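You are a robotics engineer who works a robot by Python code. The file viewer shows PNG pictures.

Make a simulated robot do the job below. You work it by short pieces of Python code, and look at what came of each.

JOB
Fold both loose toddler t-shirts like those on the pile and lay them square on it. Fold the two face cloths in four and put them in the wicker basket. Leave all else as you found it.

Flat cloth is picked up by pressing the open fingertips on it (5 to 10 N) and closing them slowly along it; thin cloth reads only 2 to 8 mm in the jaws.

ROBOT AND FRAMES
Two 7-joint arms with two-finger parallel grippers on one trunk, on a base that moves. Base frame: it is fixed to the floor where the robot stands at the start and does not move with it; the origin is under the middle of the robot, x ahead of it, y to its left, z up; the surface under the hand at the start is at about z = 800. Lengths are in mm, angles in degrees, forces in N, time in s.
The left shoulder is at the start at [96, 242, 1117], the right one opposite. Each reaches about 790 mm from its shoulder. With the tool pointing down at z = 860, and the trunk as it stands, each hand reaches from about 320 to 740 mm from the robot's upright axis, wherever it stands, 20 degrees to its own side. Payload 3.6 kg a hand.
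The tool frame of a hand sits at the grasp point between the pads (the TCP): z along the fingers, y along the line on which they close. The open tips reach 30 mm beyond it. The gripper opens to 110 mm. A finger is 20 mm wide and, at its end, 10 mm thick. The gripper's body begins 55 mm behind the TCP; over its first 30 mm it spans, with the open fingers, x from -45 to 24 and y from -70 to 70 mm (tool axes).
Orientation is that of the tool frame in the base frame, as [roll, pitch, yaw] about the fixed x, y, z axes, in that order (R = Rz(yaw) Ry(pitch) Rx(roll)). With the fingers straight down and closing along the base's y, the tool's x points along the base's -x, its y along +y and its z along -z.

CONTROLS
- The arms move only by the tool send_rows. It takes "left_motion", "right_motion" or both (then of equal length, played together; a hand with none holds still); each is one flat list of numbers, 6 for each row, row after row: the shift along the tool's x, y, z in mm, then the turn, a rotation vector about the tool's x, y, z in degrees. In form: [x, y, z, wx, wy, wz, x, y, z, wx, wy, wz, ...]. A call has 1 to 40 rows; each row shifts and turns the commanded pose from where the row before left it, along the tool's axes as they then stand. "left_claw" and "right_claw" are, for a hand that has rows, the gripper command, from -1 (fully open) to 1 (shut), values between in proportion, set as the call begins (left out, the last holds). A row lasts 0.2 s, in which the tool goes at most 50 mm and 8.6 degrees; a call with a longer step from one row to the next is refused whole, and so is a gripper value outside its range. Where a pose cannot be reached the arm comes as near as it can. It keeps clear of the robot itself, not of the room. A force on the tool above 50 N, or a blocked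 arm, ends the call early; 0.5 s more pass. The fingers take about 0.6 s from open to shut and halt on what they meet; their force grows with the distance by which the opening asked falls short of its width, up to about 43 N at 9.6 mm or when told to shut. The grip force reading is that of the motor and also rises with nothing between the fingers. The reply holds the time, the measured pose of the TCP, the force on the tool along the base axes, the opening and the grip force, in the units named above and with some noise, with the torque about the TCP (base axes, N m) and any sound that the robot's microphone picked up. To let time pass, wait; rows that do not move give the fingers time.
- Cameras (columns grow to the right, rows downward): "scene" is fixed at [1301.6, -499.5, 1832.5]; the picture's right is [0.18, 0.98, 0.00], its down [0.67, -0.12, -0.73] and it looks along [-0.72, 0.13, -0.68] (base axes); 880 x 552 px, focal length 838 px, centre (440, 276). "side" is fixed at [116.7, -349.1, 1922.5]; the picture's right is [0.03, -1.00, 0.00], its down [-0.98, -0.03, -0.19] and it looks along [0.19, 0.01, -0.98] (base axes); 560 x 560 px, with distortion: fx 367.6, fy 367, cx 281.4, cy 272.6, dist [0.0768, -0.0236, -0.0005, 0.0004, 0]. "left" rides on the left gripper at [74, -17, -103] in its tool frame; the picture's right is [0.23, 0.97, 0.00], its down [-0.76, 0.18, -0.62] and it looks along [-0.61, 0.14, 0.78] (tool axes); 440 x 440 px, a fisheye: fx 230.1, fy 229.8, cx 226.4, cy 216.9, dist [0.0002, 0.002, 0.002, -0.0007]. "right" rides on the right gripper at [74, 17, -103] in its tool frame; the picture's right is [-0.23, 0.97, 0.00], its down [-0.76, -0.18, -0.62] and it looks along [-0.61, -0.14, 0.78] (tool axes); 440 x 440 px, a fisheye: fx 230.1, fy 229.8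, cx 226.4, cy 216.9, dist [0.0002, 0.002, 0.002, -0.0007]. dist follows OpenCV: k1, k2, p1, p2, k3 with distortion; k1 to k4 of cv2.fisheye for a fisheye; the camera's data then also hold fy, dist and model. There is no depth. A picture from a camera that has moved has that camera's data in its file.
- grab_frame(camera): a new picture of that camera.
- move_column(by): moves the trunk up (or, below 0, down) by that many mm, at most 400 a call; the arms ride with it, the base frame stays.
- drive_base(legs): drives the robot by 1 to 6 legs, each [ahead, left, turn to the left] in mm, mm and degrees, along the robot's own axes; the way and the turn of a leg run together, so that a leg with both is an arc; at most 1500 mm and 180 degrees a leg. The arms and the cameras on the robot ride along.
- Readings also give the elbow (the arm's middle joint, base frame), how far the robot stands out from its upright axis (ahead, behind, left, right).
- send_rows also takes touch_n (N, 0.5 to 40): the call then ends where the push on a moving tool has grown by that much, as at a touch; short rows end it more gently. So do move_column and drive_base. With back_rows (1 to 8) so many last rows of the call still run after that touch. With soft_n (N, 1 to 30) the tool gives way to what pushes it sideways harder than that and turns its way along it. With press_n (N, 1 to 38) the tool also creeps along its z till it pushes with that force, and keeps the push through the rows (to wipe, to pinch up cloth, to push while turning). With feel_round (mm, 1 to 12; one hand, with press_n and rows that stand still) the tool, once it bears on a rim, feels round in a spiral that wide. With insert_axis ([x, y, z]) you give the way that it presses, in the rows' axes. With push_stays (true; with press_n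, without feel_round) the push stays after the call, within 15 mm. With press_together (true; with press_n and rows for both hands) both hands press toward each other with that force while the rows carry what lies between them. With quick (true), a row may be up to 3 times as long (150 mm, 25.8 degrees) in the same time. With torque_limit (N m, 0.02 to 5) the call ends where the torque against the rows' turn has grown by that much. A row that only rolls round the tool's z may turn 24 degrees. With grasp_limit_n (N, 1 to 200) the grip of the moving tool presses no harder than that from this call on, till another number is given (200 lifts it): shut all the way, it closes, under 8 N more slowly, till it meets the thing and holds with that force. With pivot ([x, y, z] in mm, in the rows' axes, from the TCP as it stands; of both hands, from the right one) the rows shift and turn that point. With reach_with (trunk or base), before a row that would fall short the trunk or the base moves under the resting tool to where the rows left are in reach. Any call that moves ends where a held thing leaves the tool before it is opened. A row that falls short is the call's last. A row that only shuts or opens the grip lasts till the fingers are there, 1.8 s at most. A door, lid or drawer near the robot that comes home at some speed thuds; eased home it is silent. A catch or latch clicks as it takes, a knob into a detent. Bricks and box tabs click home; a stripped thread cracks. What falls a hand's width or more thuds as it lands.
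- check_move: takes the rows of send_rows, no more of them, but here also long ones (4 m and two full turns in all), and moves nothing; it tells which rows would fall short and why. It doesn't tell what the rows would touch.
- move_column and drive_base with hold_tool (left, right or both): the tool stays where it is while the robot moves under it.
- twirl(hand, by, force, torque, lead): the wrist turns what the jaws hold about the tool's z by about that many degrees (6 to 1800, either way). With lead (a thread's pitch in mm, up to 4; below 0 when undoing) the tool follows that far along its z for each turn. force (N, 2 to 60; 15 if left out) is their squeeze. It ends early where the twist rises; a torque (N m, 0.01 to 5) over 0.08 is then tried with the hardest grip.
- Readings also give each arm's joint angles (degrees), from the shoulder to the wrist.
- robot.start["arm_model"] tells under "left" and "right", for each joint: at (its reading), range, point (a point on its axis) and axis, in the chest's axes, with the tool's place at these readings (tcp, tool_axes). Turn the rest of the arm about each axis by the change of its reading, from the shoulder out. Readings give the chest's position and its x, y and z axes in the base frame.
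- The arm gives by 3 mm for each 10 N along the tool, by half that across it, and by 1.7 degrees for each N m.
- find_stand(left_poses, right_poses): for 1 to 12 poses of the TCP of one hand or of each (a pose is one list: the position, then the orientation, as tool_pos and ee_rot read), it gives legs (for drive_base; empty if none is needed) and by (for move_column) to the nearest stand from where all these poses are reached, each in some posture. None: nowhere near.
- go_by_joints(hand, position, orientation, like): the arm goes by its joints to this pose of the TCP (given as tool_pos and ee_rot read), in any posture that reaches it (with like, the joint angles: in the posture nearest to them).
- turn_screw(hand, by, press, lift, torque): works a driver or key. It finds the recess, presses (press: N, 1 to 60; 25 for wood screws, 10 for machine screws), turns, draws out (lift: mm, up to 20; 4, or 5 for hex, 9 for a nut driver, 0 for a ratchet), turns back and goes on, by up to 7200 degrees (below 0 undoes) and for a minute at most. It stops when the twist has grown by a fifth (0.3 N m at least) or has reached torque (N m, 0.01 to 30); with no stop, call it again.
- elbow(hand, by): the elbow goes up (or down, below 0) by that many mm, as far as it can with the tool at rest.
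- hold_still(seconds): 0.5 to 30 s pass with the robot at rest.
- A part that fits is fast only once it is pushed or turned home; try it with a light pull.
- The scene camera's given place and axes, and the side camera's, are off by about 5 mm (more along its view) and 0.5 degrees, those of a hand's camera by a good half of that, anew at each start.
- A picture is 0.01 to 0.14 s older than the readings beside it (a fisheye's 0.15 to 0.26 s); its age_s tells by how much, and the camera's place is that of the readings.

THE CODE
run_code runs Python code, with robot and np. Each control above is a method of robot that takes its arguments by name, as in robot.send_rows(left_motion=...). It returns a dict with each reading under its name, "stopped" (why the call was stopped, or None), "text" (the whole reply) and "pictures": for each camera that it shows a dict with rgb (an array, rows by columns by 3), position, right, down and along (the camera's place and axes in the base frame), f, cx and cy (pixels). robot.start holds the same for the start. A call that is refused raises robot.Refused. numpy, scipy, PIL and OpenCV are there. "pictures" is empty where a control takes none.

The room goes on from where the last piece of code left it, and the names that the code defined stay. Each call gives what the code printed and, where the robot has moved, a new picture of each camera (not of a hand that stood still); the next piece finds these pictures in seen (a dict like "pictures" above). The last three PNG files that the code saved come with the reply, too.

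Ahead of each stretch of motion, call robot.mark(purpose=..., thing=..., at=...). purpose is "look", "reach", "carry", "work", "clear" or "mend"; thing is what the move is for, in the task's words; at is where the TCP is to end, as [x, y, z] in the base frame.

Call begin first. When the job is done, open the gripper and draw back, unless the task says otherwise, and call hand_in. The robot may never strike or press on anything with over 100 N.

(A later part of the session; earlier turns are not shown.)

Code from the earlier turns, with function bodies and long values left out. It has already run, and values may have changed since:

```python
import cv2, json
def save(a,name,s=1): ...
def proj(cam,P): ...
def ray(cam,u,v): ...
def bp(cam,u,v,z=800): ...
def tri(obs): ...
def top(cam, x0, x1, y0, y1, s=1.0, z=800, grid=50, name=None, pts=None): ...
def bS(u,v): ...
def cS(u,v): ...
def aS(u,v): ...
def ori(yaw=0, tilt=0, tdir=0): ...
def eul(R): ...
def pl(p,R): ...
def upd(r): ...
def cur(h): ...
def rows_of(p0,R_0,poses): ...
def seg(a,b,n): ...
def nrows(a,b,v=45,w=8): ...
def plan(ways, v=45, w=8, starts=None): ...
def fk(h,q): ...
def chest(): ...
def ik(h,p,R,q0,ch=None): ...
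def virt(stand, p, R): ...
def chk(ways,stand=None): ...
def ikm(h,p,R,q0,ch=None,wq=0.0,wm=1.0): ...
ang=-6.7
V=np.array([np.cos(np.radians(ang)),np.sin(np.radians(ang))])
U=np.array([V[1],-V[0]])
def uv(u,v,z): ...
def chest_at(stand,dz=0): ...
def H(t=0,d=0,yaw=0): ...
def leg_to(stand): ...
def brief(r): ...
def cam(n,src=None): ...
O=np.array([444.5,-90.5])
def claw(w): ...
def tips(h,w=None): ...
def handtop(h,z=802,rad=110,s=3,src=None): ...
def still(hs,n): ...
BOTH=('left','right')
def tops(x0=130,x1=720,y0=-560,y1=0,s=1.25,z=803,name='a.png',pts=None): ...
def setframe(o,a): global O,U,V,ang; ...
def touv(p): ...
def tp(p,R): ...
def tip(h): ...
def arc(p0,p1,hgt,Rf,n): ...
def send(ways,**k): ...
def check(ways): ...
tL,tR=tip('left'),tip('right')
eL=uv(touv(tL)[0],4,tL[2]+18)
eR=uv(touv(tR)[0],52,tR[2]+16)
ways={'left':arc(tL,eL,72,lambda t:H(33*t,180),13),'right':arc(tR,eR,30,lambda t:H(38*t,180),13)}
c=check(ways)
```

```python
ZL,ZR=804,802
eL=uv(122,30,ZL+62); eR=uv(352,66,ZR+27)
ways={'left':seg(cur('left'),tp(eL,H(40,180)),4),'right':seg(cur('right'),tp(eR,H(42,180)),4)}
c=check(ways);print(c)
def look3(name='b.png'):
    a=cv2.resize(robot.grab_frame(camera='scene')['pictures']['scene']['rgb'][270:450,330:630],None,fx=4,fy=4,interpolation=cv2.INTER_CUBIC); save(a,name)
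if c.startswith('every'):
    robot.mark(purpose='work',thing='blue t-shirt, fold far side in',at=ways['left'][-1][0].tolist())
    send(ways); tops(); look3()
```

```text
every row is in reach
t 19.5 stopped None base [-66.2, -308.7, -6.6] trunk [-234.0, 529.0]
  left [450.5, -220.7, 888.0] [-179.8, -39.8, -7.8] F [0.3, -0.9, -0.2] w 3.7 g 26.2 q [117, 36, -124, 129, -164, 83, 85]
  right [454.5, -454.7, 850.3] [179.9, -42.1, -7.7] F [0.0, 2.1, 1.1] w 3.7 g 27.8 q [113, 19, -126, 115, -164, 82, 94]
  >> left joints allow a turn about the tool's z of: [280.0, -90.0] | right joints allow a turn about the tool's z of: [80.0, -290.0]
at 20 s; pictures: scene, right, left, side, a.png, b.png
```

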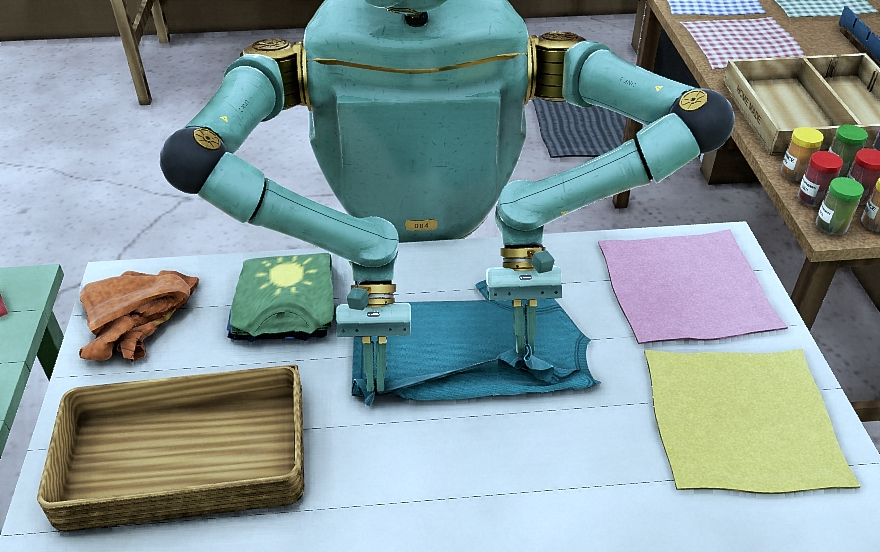

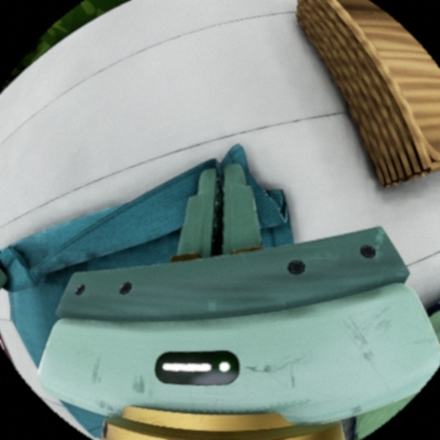

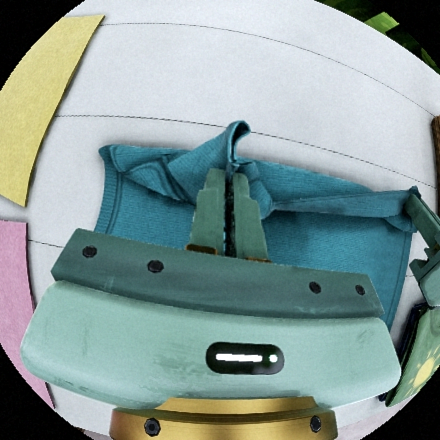

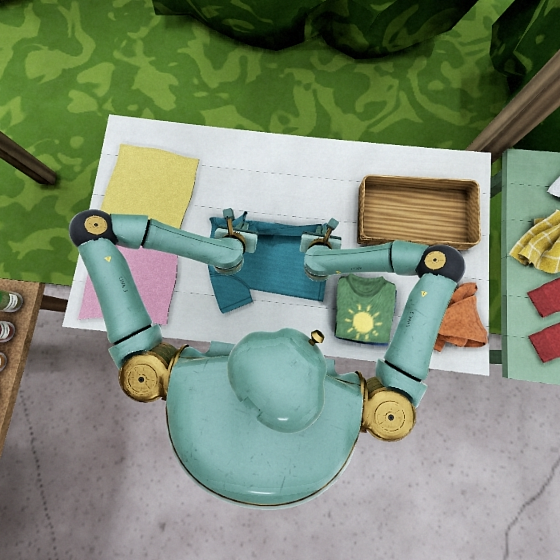

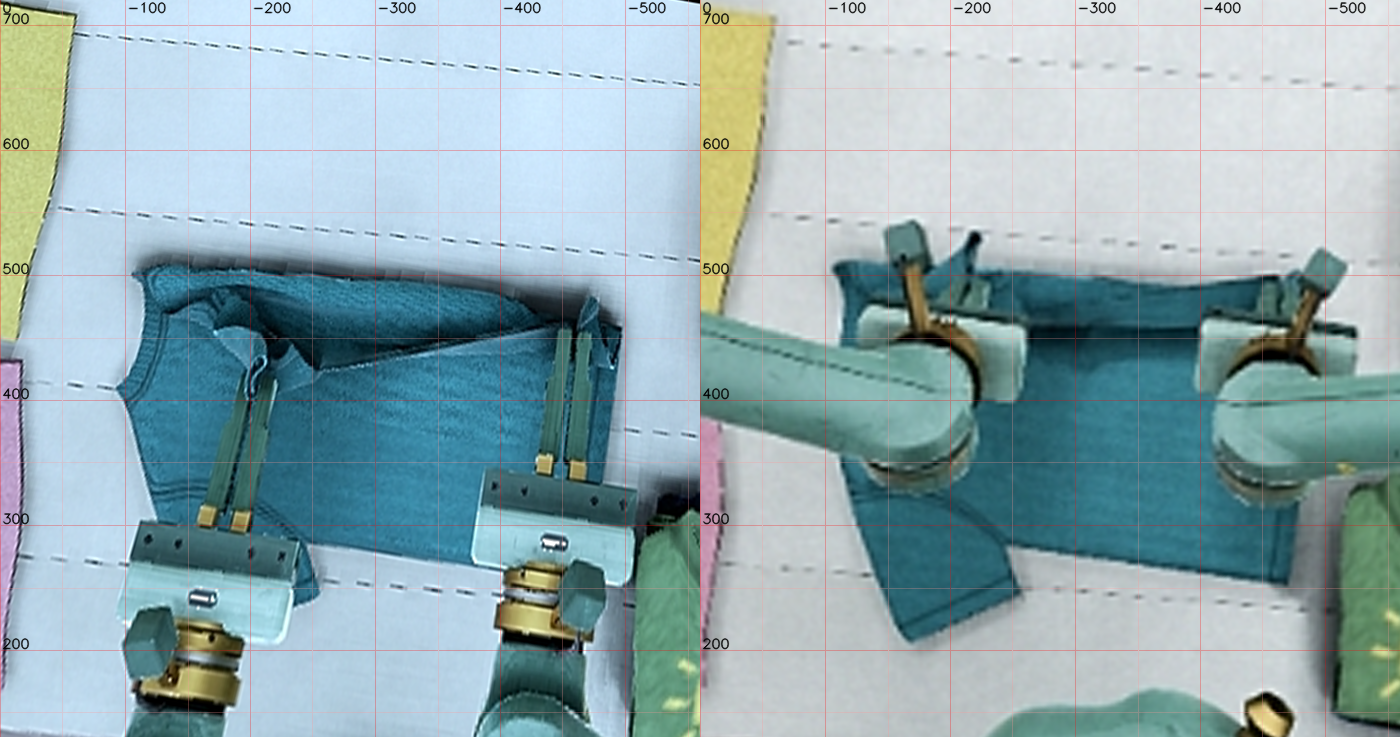

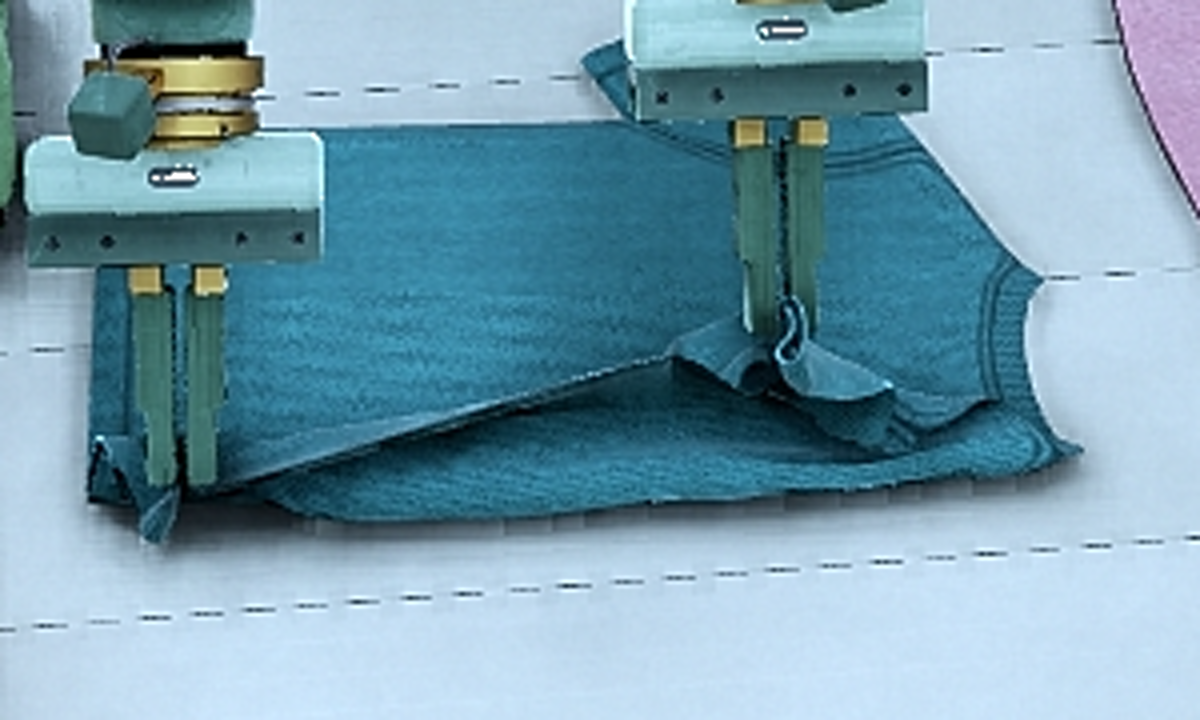

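```python
def circ(u,f,rad,z0,a): return uv(u,f+rad*np.cos(np.radians(a)),z0+rad*np.sin(np.radians(a)))
wl=seg(cur('left'),tp(circ(120,85,98,ZL+3,62),H(12,180)),5)
wr=seg(cur('right'),tp(circ(352,85,46,ZR+3,55),H(12,180)),5)
for t in np.arange(1,9)/8:
    wl.append(tp(circ(120,84,101,ZL+3,62+(145-62)*t),H(12+26*t,180)))
    wr.append(tp(circ(352,84,48,ZR+3,55+(135-55)*t),H(12+30*t,180)))
ways={'left':wl,'right':wr}
c=check(ways);print(c)
if c.startswith('every'):
    robot.mark(purpose='mend',thing='blue t-shirt, straighten the far flap',at=ways['left'][-1][0].tolist())
    send(ways); tops(); look3()
```

```text
every row is in reach
t 22.5 stopped None base [-66.2, -308.7, -6.6] trunk [-234.0, 529.0]
  left [423.1, -216.3, 888.0] [179.8, -38.2, -7.5] F [1.1, -0.9, -0.1] w 3.7 g 26.8 q [120, 35, -127, 134, -164, 84, 89]
  right [438.6, -451.9, 861.2] [-179.5, -41.9, -7.8] F [-0.3, 2.0, 1.1] w 3.7 g 27.9 q [116, 18, -128, 119, -163, 82, 97]
  >> left joints allow a turn about the tool's z of: [280.0, -80.0] | right joints allow a turn about the tool's z of: [70.0, -290.0]
at 23 s; pictures: scene, right, left, side, a.png, b.png
```

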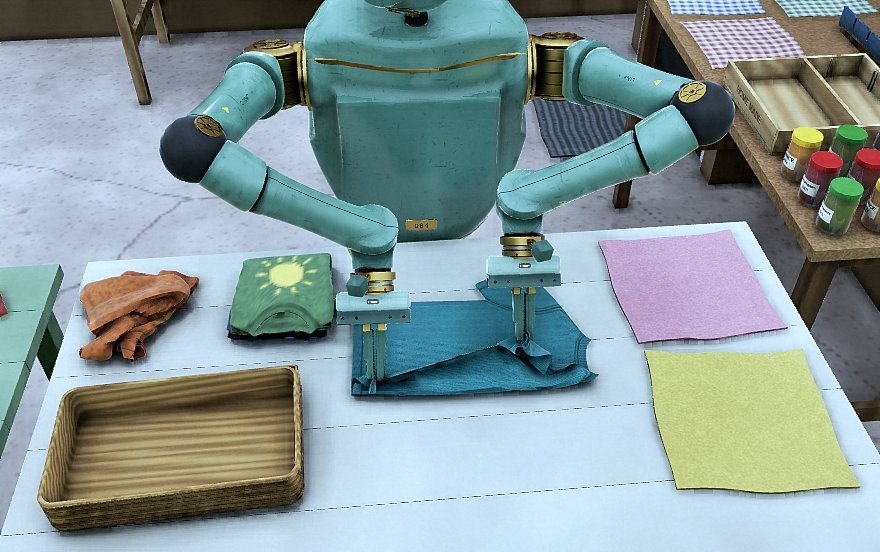

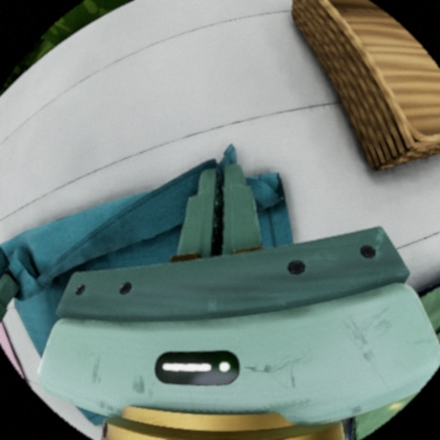

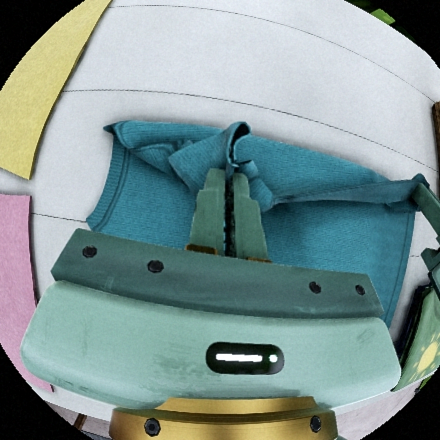

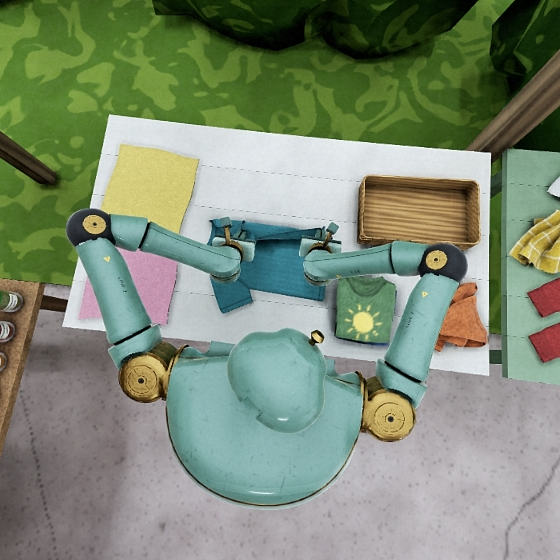

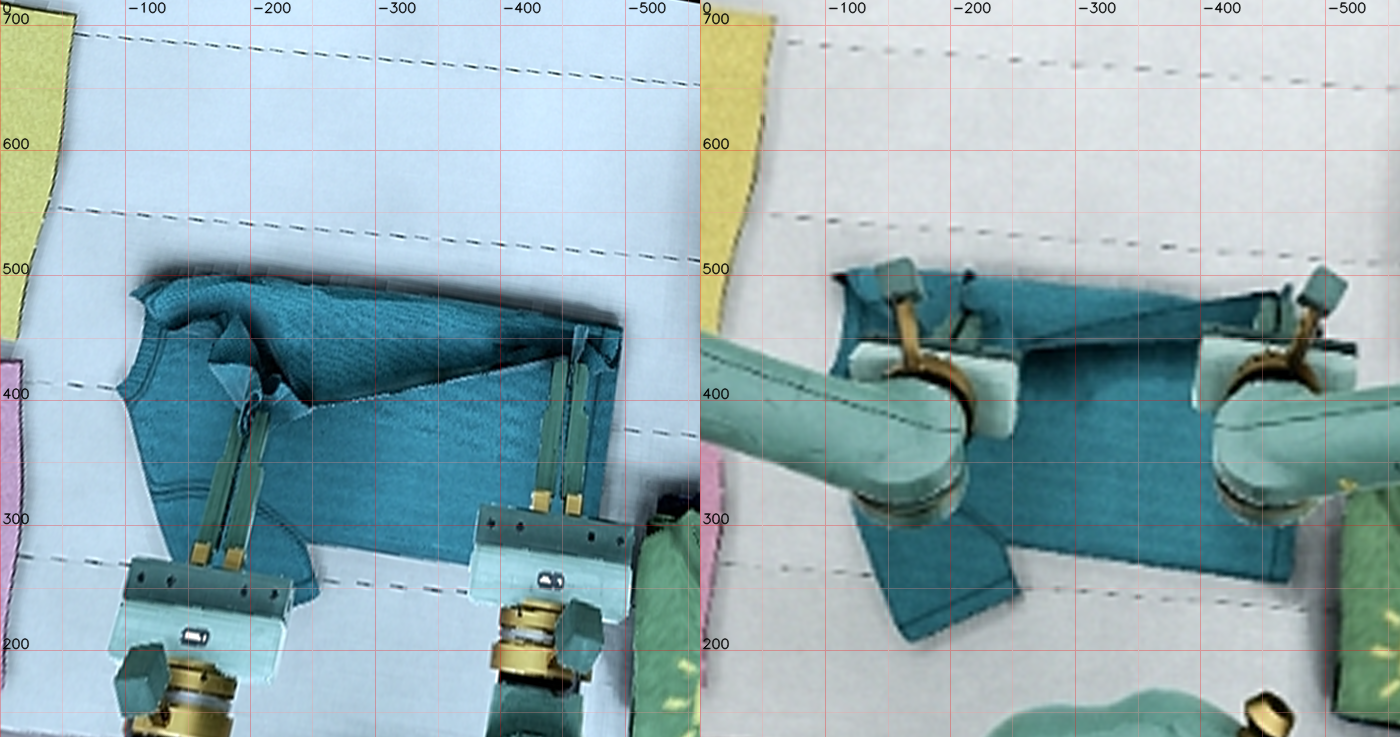

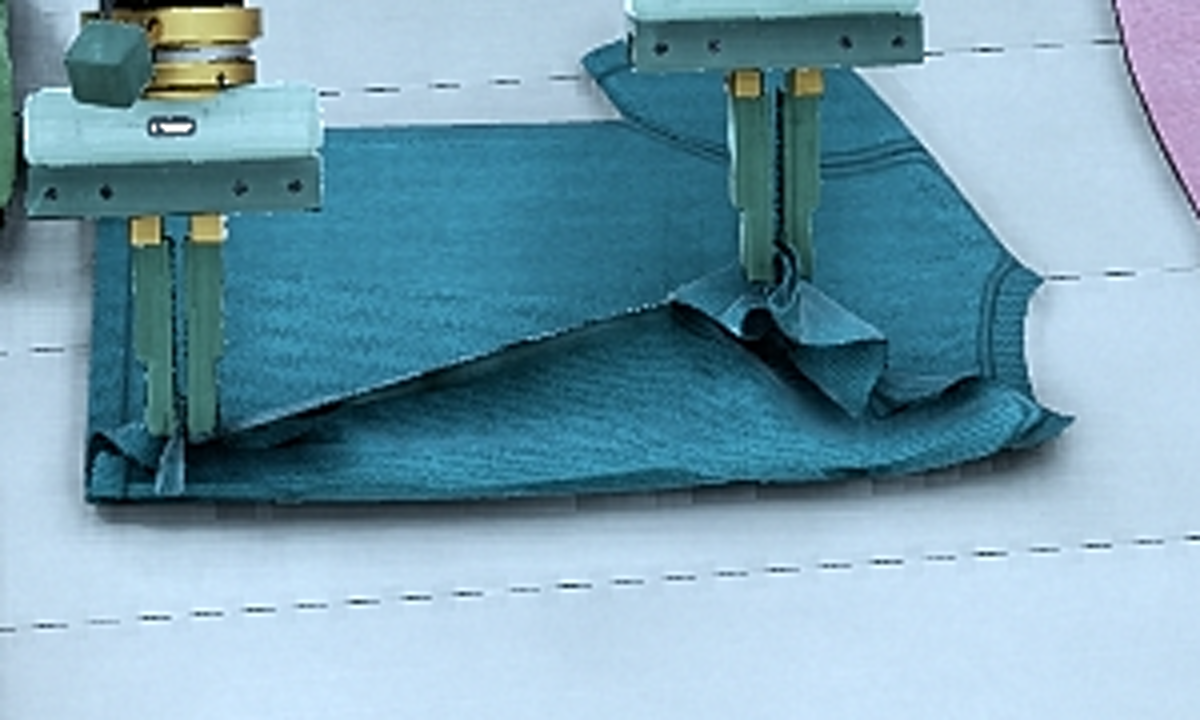

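```python
wl=[];wr=[]
for t in np.arange(1,11)/10:
    wl.append(tp(circ(120-4*t,84,101-3*t,ZL+2,145*(1-t)),H(38*(1-t),180)))
    wr.append(tp(circ(352+4*t,84,48-2*t,ZR+2,135*(1-t)),H(42*(1-t),180)))
robot.mark(purpose='mend',thing='blue t-shirt, lay the far flap back flat',at=wl[-1][0].tolist())
send({'left':wl,'right':wr})
upd(robot.send_rows(**still(BOTH,2),left_claw=claw(34),right_claw=claw(34)))
tL,tR=tip('left'),tip('right')
kw=plan({'left':[tp(tL+[0,0,25],H(0,0,-10)),tp(tL+[0,0,30],H(0,0,-90))],'right':[tp(tR+[0,0,25],H(0,0,10)),tp(tR+[0,0,30],H(0,0,90))]},w=8.5)
print(robot.check_move(**kw)['text'])
robot.mark(purpose='mend',thing='blue t-shirt, grip anew across the edge',at=(tL+[0,0,60]).tolist())
brief(robot.send_rows(**kw)); tops(); look3()
```

```text
t 25.7 stopped None base [-66.2, -308.7, -6.6] trunk [-234.0, 529.0]
  left [622.1, -238.9, 835.9] [-179.6, 0.0, -8.0] F [-1.1, -1.1, 0.7] w 3.7 g 27.0 q [101, 5, -118, 33, -93, 88, -2]
  right [537.1, -469.9, 834.1] [179.8, 0.0, -8.2] F [0.1, 1.8, 0.6] w 3.7 g 27.7 q [105, 9, -117, 59, -97, 82, 24]
  >> left joints allow a turn about the tool's z of: [170.0, -170.0] | right joints allow a turn about the tool's z of: [150.0, -190.0]
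every row is in reach
t 29.7 stopped None base [-66.2, -308.7, -6.6] trunk [-234.0, 529.0]
  left [622.0, -238.2, 865.4] [-180.0, -0.1, -98.0] F [-0.2, -0.2, -0.7] w 33.5 g 0.0 q [105, 7, -118, 37, -93, 90, -91]
  right [537.3, -469.9, 864.0] [-179.9, 0.2, 82.2] F [-0.1, 0.3, -0.1] w 33.8 g 0.0 q [109, 10, -118, 61, -94, 84, -67]
  >> left joints allow a turn about the tool's z of: [80.0, -260.0] | right joints allow a turn about the tool's z of: [240.0, -100.0]
at 30 s; pictures: scene, right, left, side, a.png, b.png
```

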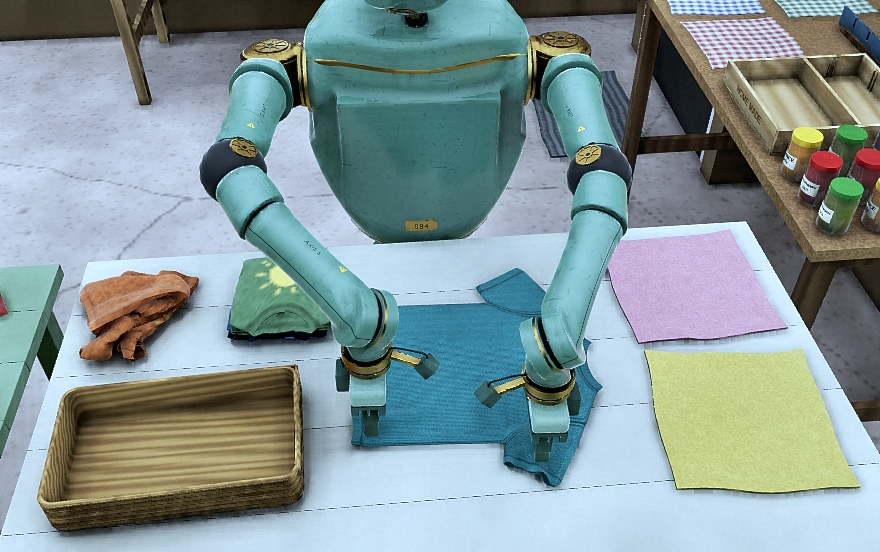

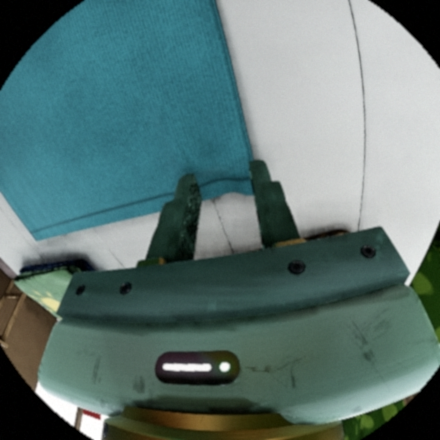

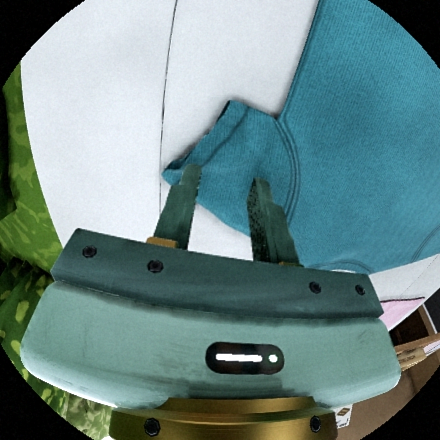

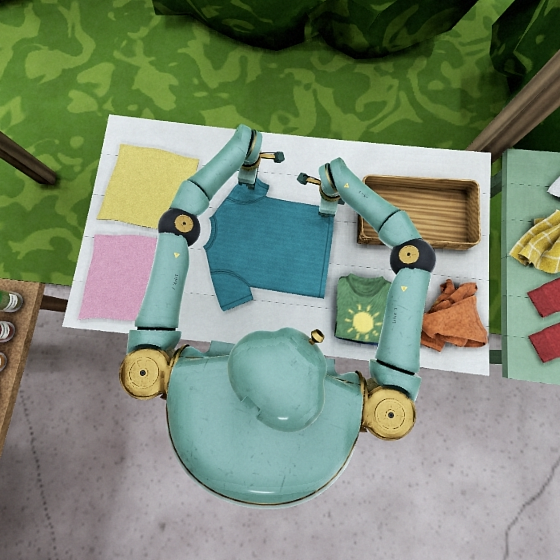

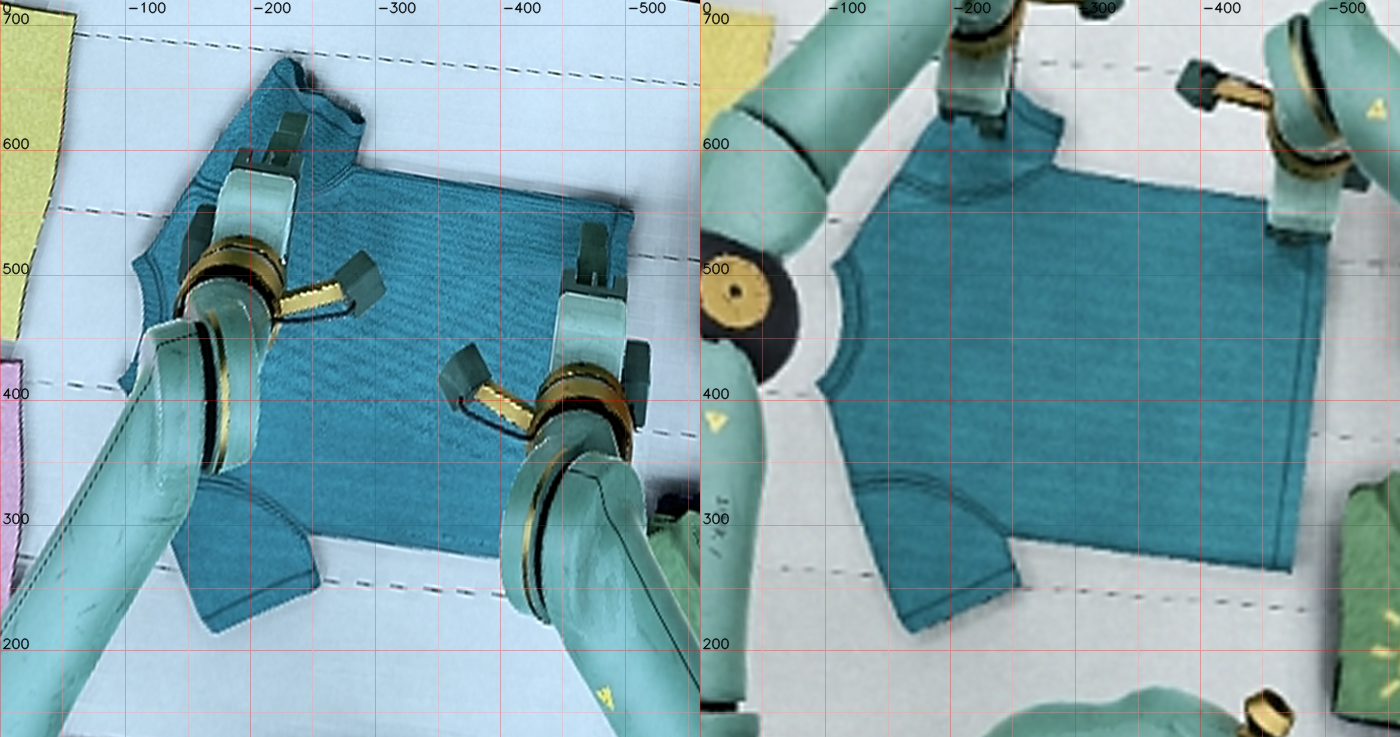

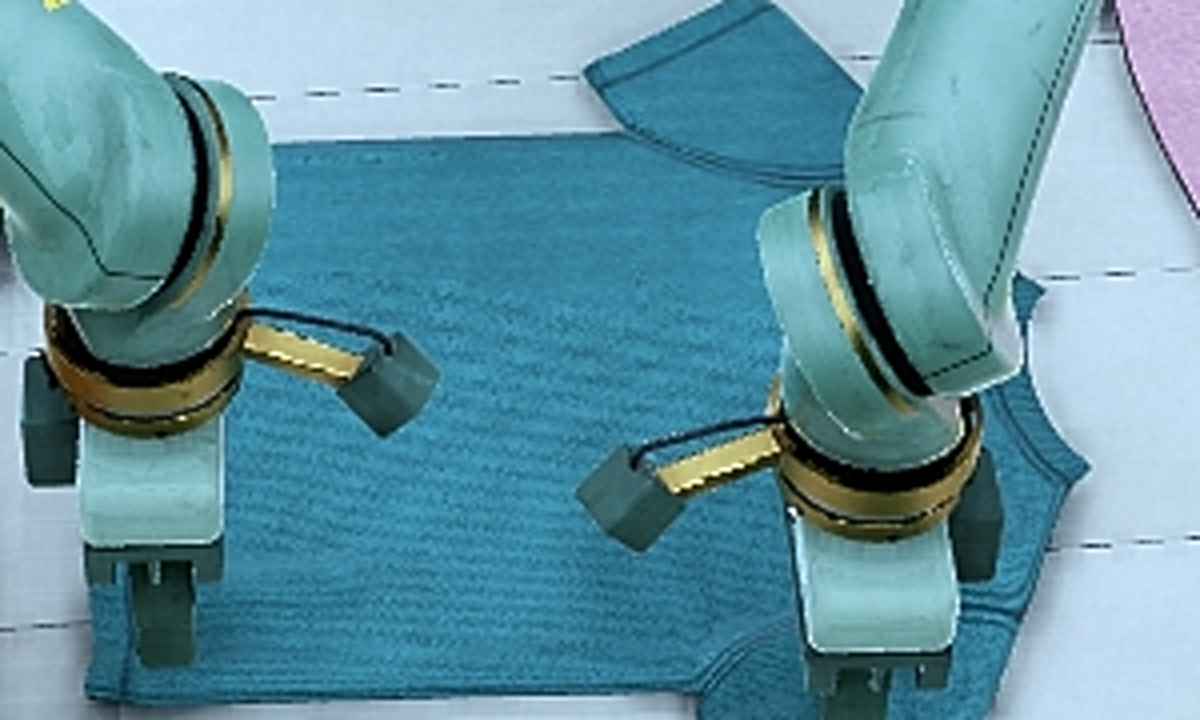

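```python
def hands(z=803,name='a.png',rad=110):
    save(np.hstack([handtop('left',z,rad)[:6*rad-1,:6*rad-1],handtop('right',z,rad)[:6*rad-1,:6*rad-1]]),name)
hands()
```

```text
at 30 s; pictures: a.png
```

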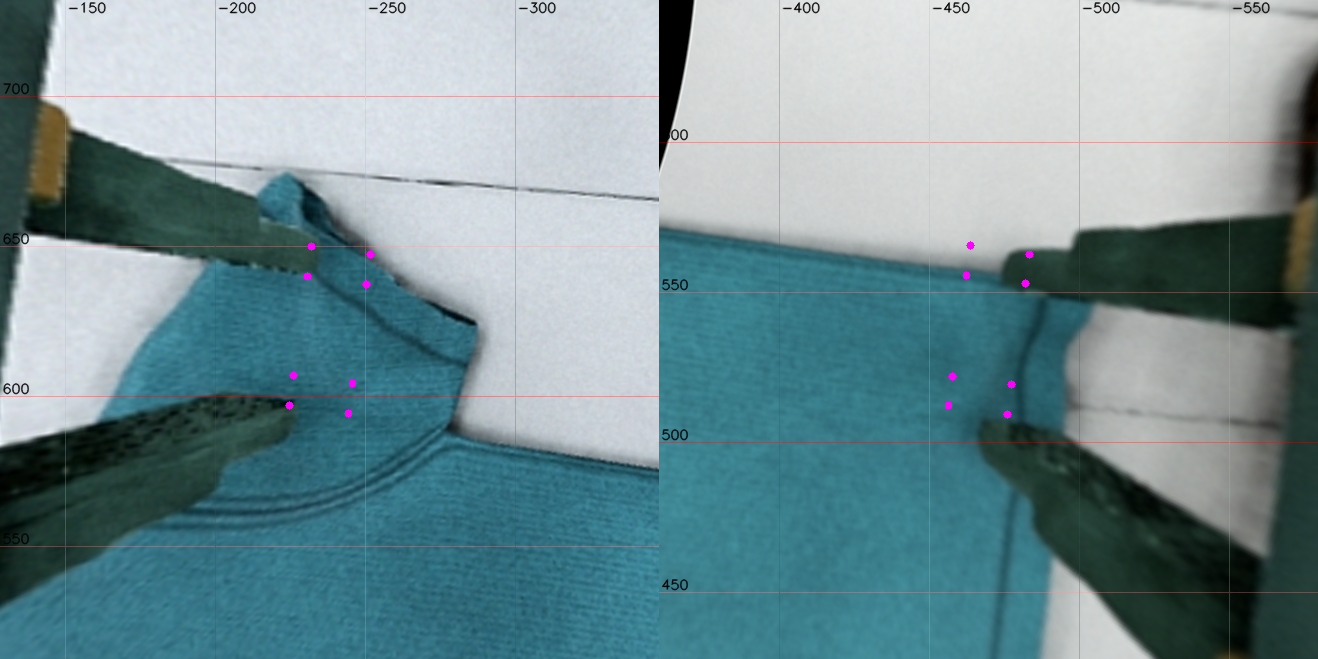

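```python
setframe([462,-100],-7.7)
def HL(t=0,d=0): return H(t,d,-90)
def HR(t=0,d=0): return H(t,d,90)
def pinch(hs,n=7,g=30):
    brief(robot.send_rows(**still(hs,2),press_n=n))
    return brief(robot.send_rows(**still(hs,5),press_n=n,grasp_limit_n=g,**{h+'_claw':1 for h in hs}))
robot.mark(purpose='reach',thing='blue t-shirt, far cuff and hem corner',at=[639,-223,835])
kw=plan({'left':[tp([639,-223,ZL+18],HL()),tp([639,-223,ZL+5],HL())],'right':[tp([529,-479,ZR+16],HR()),tp([529,-479,ZR+4],HR())]},v=25)
print(robot.check_move(**kw)['text'])
upd(robot.send_rows(**kw,left_claw=claw(30),right_claw=claw(30)))
pinch(BOTH); tops()
```

```text
every row is in reach
t 31.5 stopped None base [-66.2, -308.7, -6.6] trunk [-234.0, 529.0]
  left [637.0, -223.2, 835.2] [179.9, -0.1, -97.4] F [0.4, 0.3, 1.0] w 29.4 g 0.1 q [97, -2, -120, 13, -90, 93, -105]
  right [528.9, -478.9, 832.9] [-180.0, 0.2, 82.1] F [-0.1, 0.7, 2.5] w 29.8 g 0.0 q [106, 11, -118, 63, -96, 80, -64]
  >> left joints allow a turn about the tool's z of: [70.0, -280.0] | right joints allow a turn about the tool's z of: [240.0, -100.0]
t 33.8 stopped None base [-66.2, -308.7, -6.6] trunk [-234.0, 529.0]
  left [635.6, -223.5, 835.0] [-179.6, 0.0, -97.5] F [1.1, 0.1, 6.8] w 1.9 g 26.1 q [98, 1, -120, 20, -90, 91, -101]
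  right [528.4, -478.7, 832.7] [179.8, 0.0, 82.3] F [-0.5, 0.2, 5.4] w 2.8 g 26.6 q [106, 12, -118, 63, -96, 80, -64]
  >> left joints allow a turn about the tool's z of: [70.0, -280.0] | right joints allow a turn about the tool's z of: [240.0, -100.0]
at 34 s; pictures: scene, right, left, side, a.png
```

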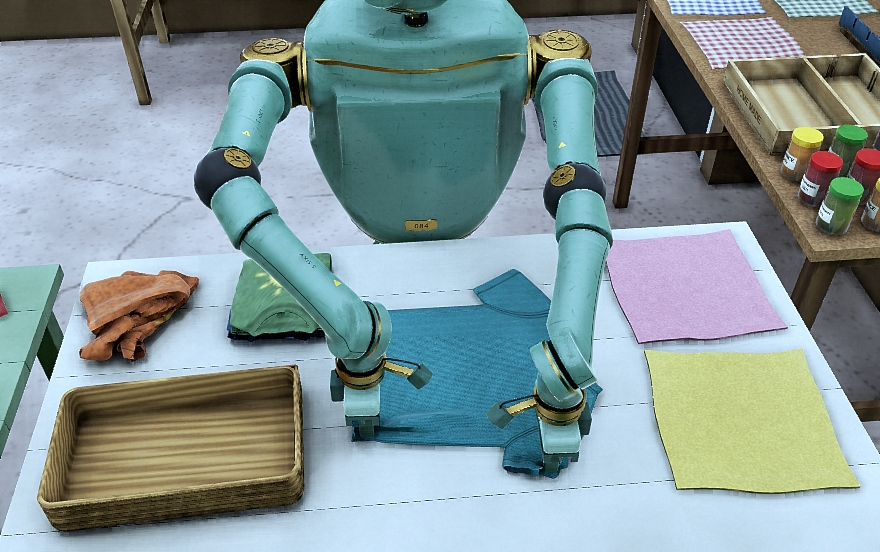

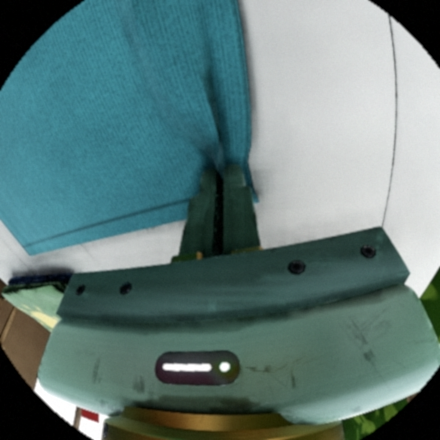

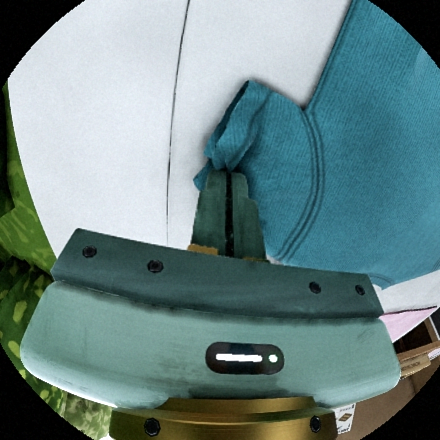

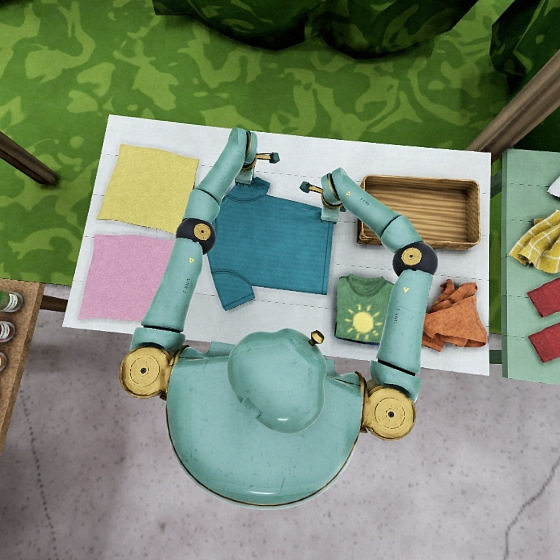

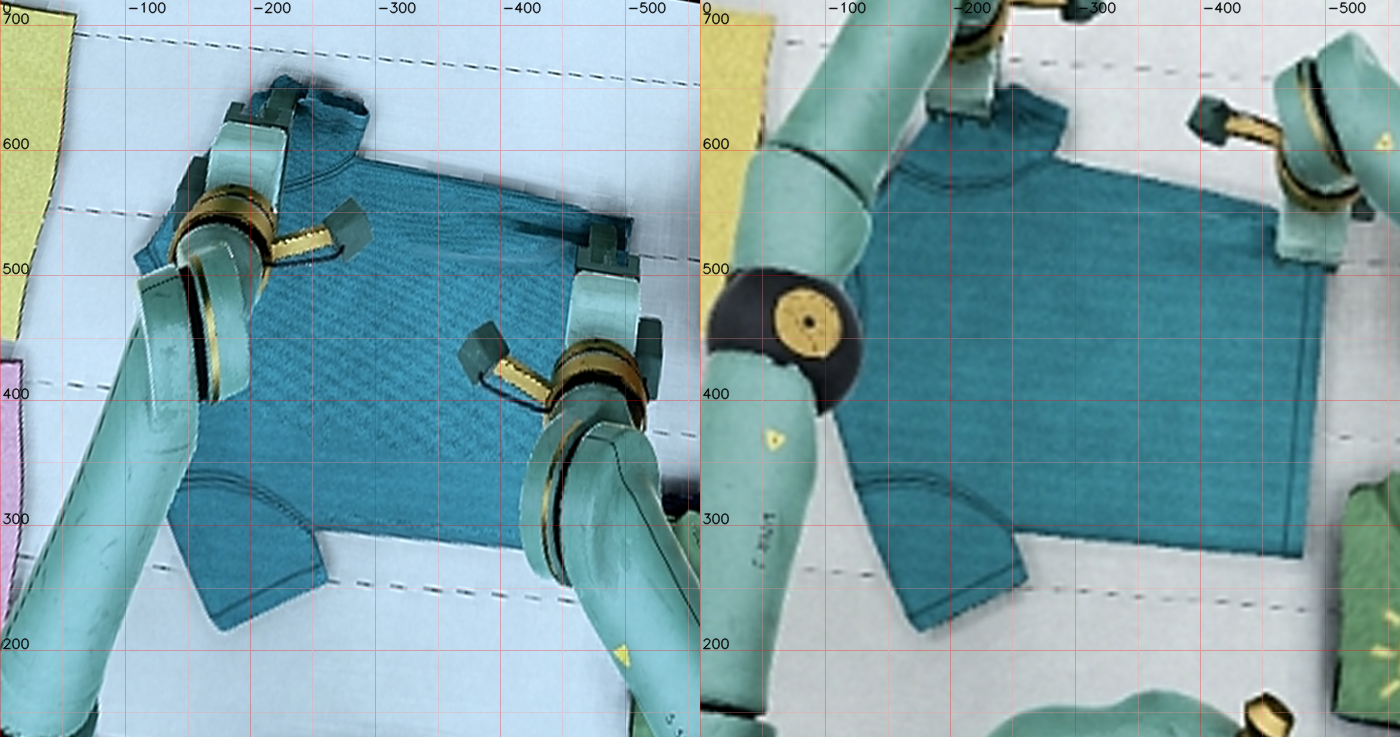

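```python
setframe([464,-102],-5.8)
tL,tR=tip('left'),tip('right'); print(touv(tL),touv(tR))
def arc2(p0,p1,hgt,Rf,n):
    out=[]
    for t in np.arange(1,n+1)/n:
        s=(1-np.cos(np.pi*t))/2
        p=p0+(p1-p0)*s; p=p+np.array([0,0,hgt*np.sin(np.pi*t)])
        out.append(tp(p,Rf(t)))
    return out
eL=uv(touv(tL)[0],-4,ZL+32); eR=uv(touv(tR)[0],60,ZR+22)
for la,lb in((38,45),(35,42),(32,38)):
    ways={'left':arc2(tL,eL,74,lambda t:HL(la*t,180),12),'right':arc2(tR,eR,14,lambda t:HR(lb*t,180),12)}
    c=check(ways);print(c)
    if c.startswith('every'):
        robot.mark(purpose='work',thing='blue t-shirt, fold far side in',at=ways['left'][-1][0].tolist())
        send(ways); tops(); look3(); break
```

```text
(np.float64(103.5429587592648), np.float64(183.20921536975473)) (np.float64(368.26700947233365), np.float64(102.24288676671154))
every row is in reach
t 37.4 stopped None base [-66.2, -308.7, -6.6] trunk [-233.0, 530.0]
  left [432.7, -203.4, 856.2] [-142.5, 0.3, -95.7] F [0.4, -0.2, -0.2] w 1.9 g 26.4 q [125, 28, -140, 131, -164, 74, 13]
  right [465.3, -472.4, 841.8] [135.4, -0.1, 84.3] F [-0.4, 1.1, 1.1] w 2.5 g 26.1 q [123, 11, -142, 115, -164, 67, 24]
  >> left joints allow a turn about the tool's z of: [190.0, -160.0] | right joints allow a turn about the tool's z of: [150.0, -200.0]
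at 38 s; pictures: scene, right, left, side, a.png, b.png
```

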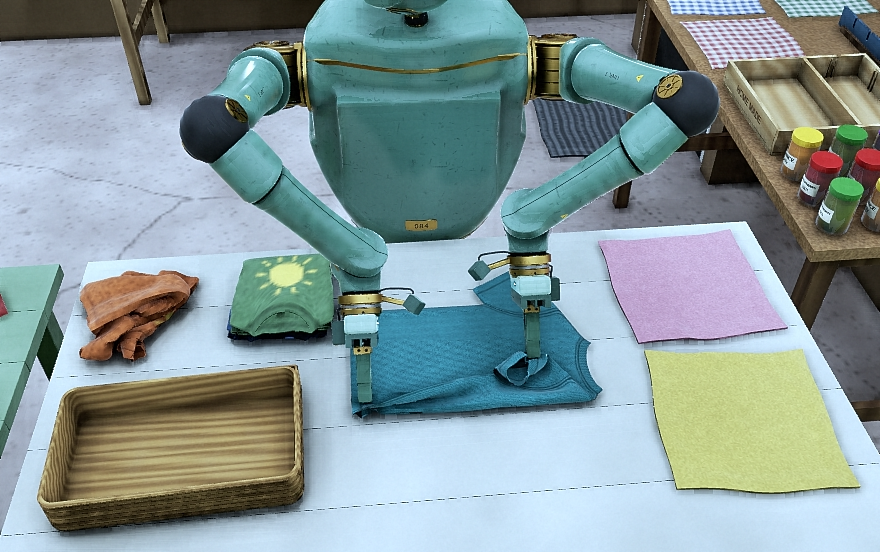

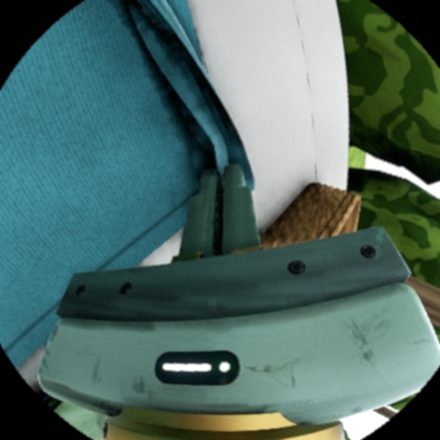

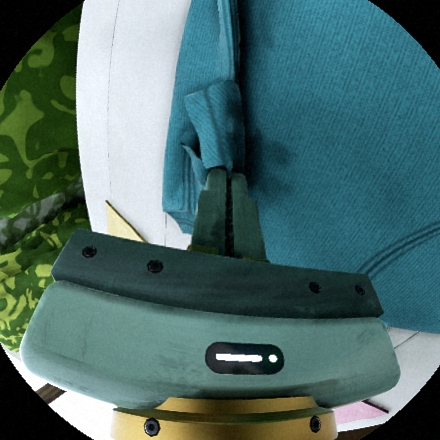

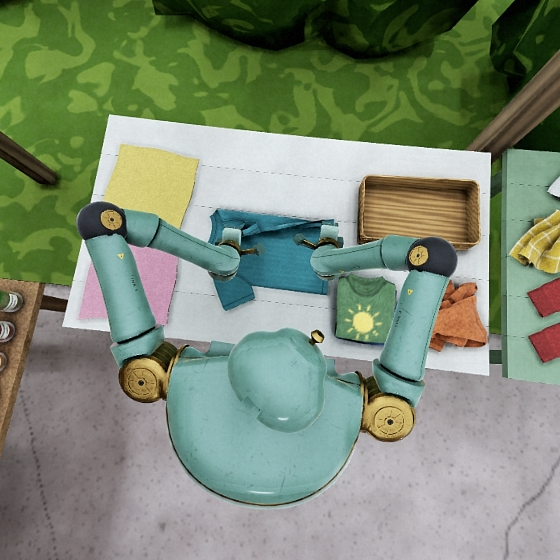

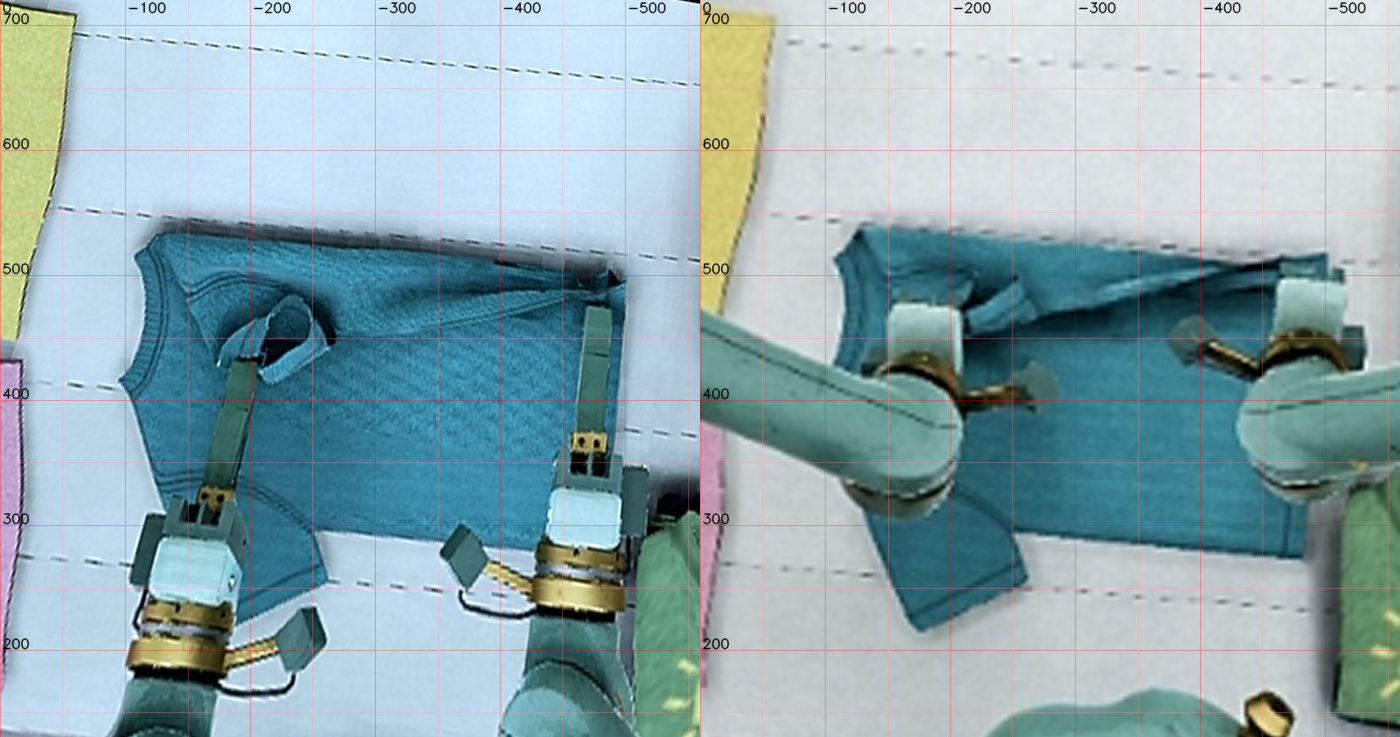

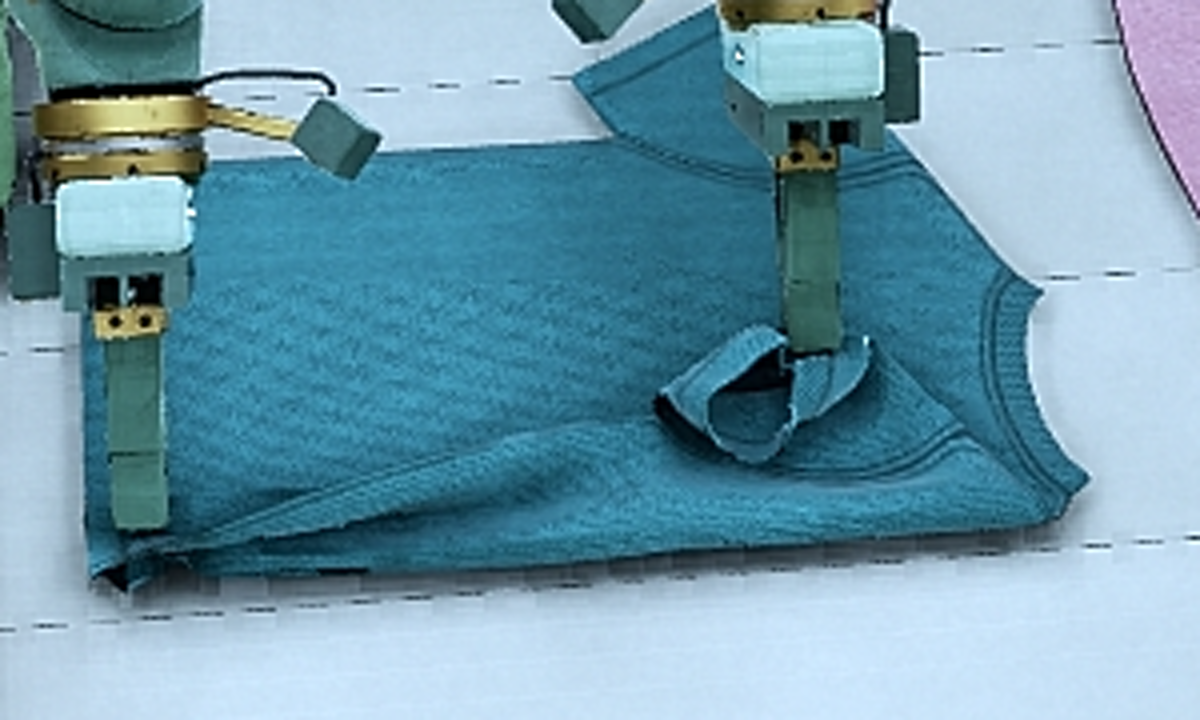

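```python
robot.mark(purpose='clear',thing='blue t-shirt',at=(cur('left')[0]+[-20,0,10]).tolist())
tL,tR=tip('left'),tip('right')
V3=np.r_[V,0];U3=np.r_[U,0]
ways={'left':seg(cur('left'),tp(tL-V3*4+[0,0,3],cur('left')[1]),3),'right':seg(cur('right'),tp(tR-V3*5+[0,0,5],cur('right')[1]),3)}
send(ways,left_claw=claw(26),right_claw=claw(26)); look3()
```

```text
t 39.0 stopped None base [-66.2, -308.7, -6.6] trunk [-233.0, 530.0]
  left [428.6, -202.1, 859.4] [-142.5, 0.3, -95.7] F [0.2, 0.1, -0.5] w 26.0 g 0.0 q [125, 28, -140, 132, -164, 75, 14]
  right [460.9, -471.4, 846.3] [135.1, -0.1, 84.3] F [-0.1, 1.1, 1.3] w 25.7 g 0.0 q [123, 11, -142, 116, -164, 68, 24]
  >> left joints allow a turn about the tool's z of: [190.0, -160.0] | right joints allow a turn about the tool's z of: [150.0, -200.0]
at 39 s; pictures: scene, right, left, side, b.png
```

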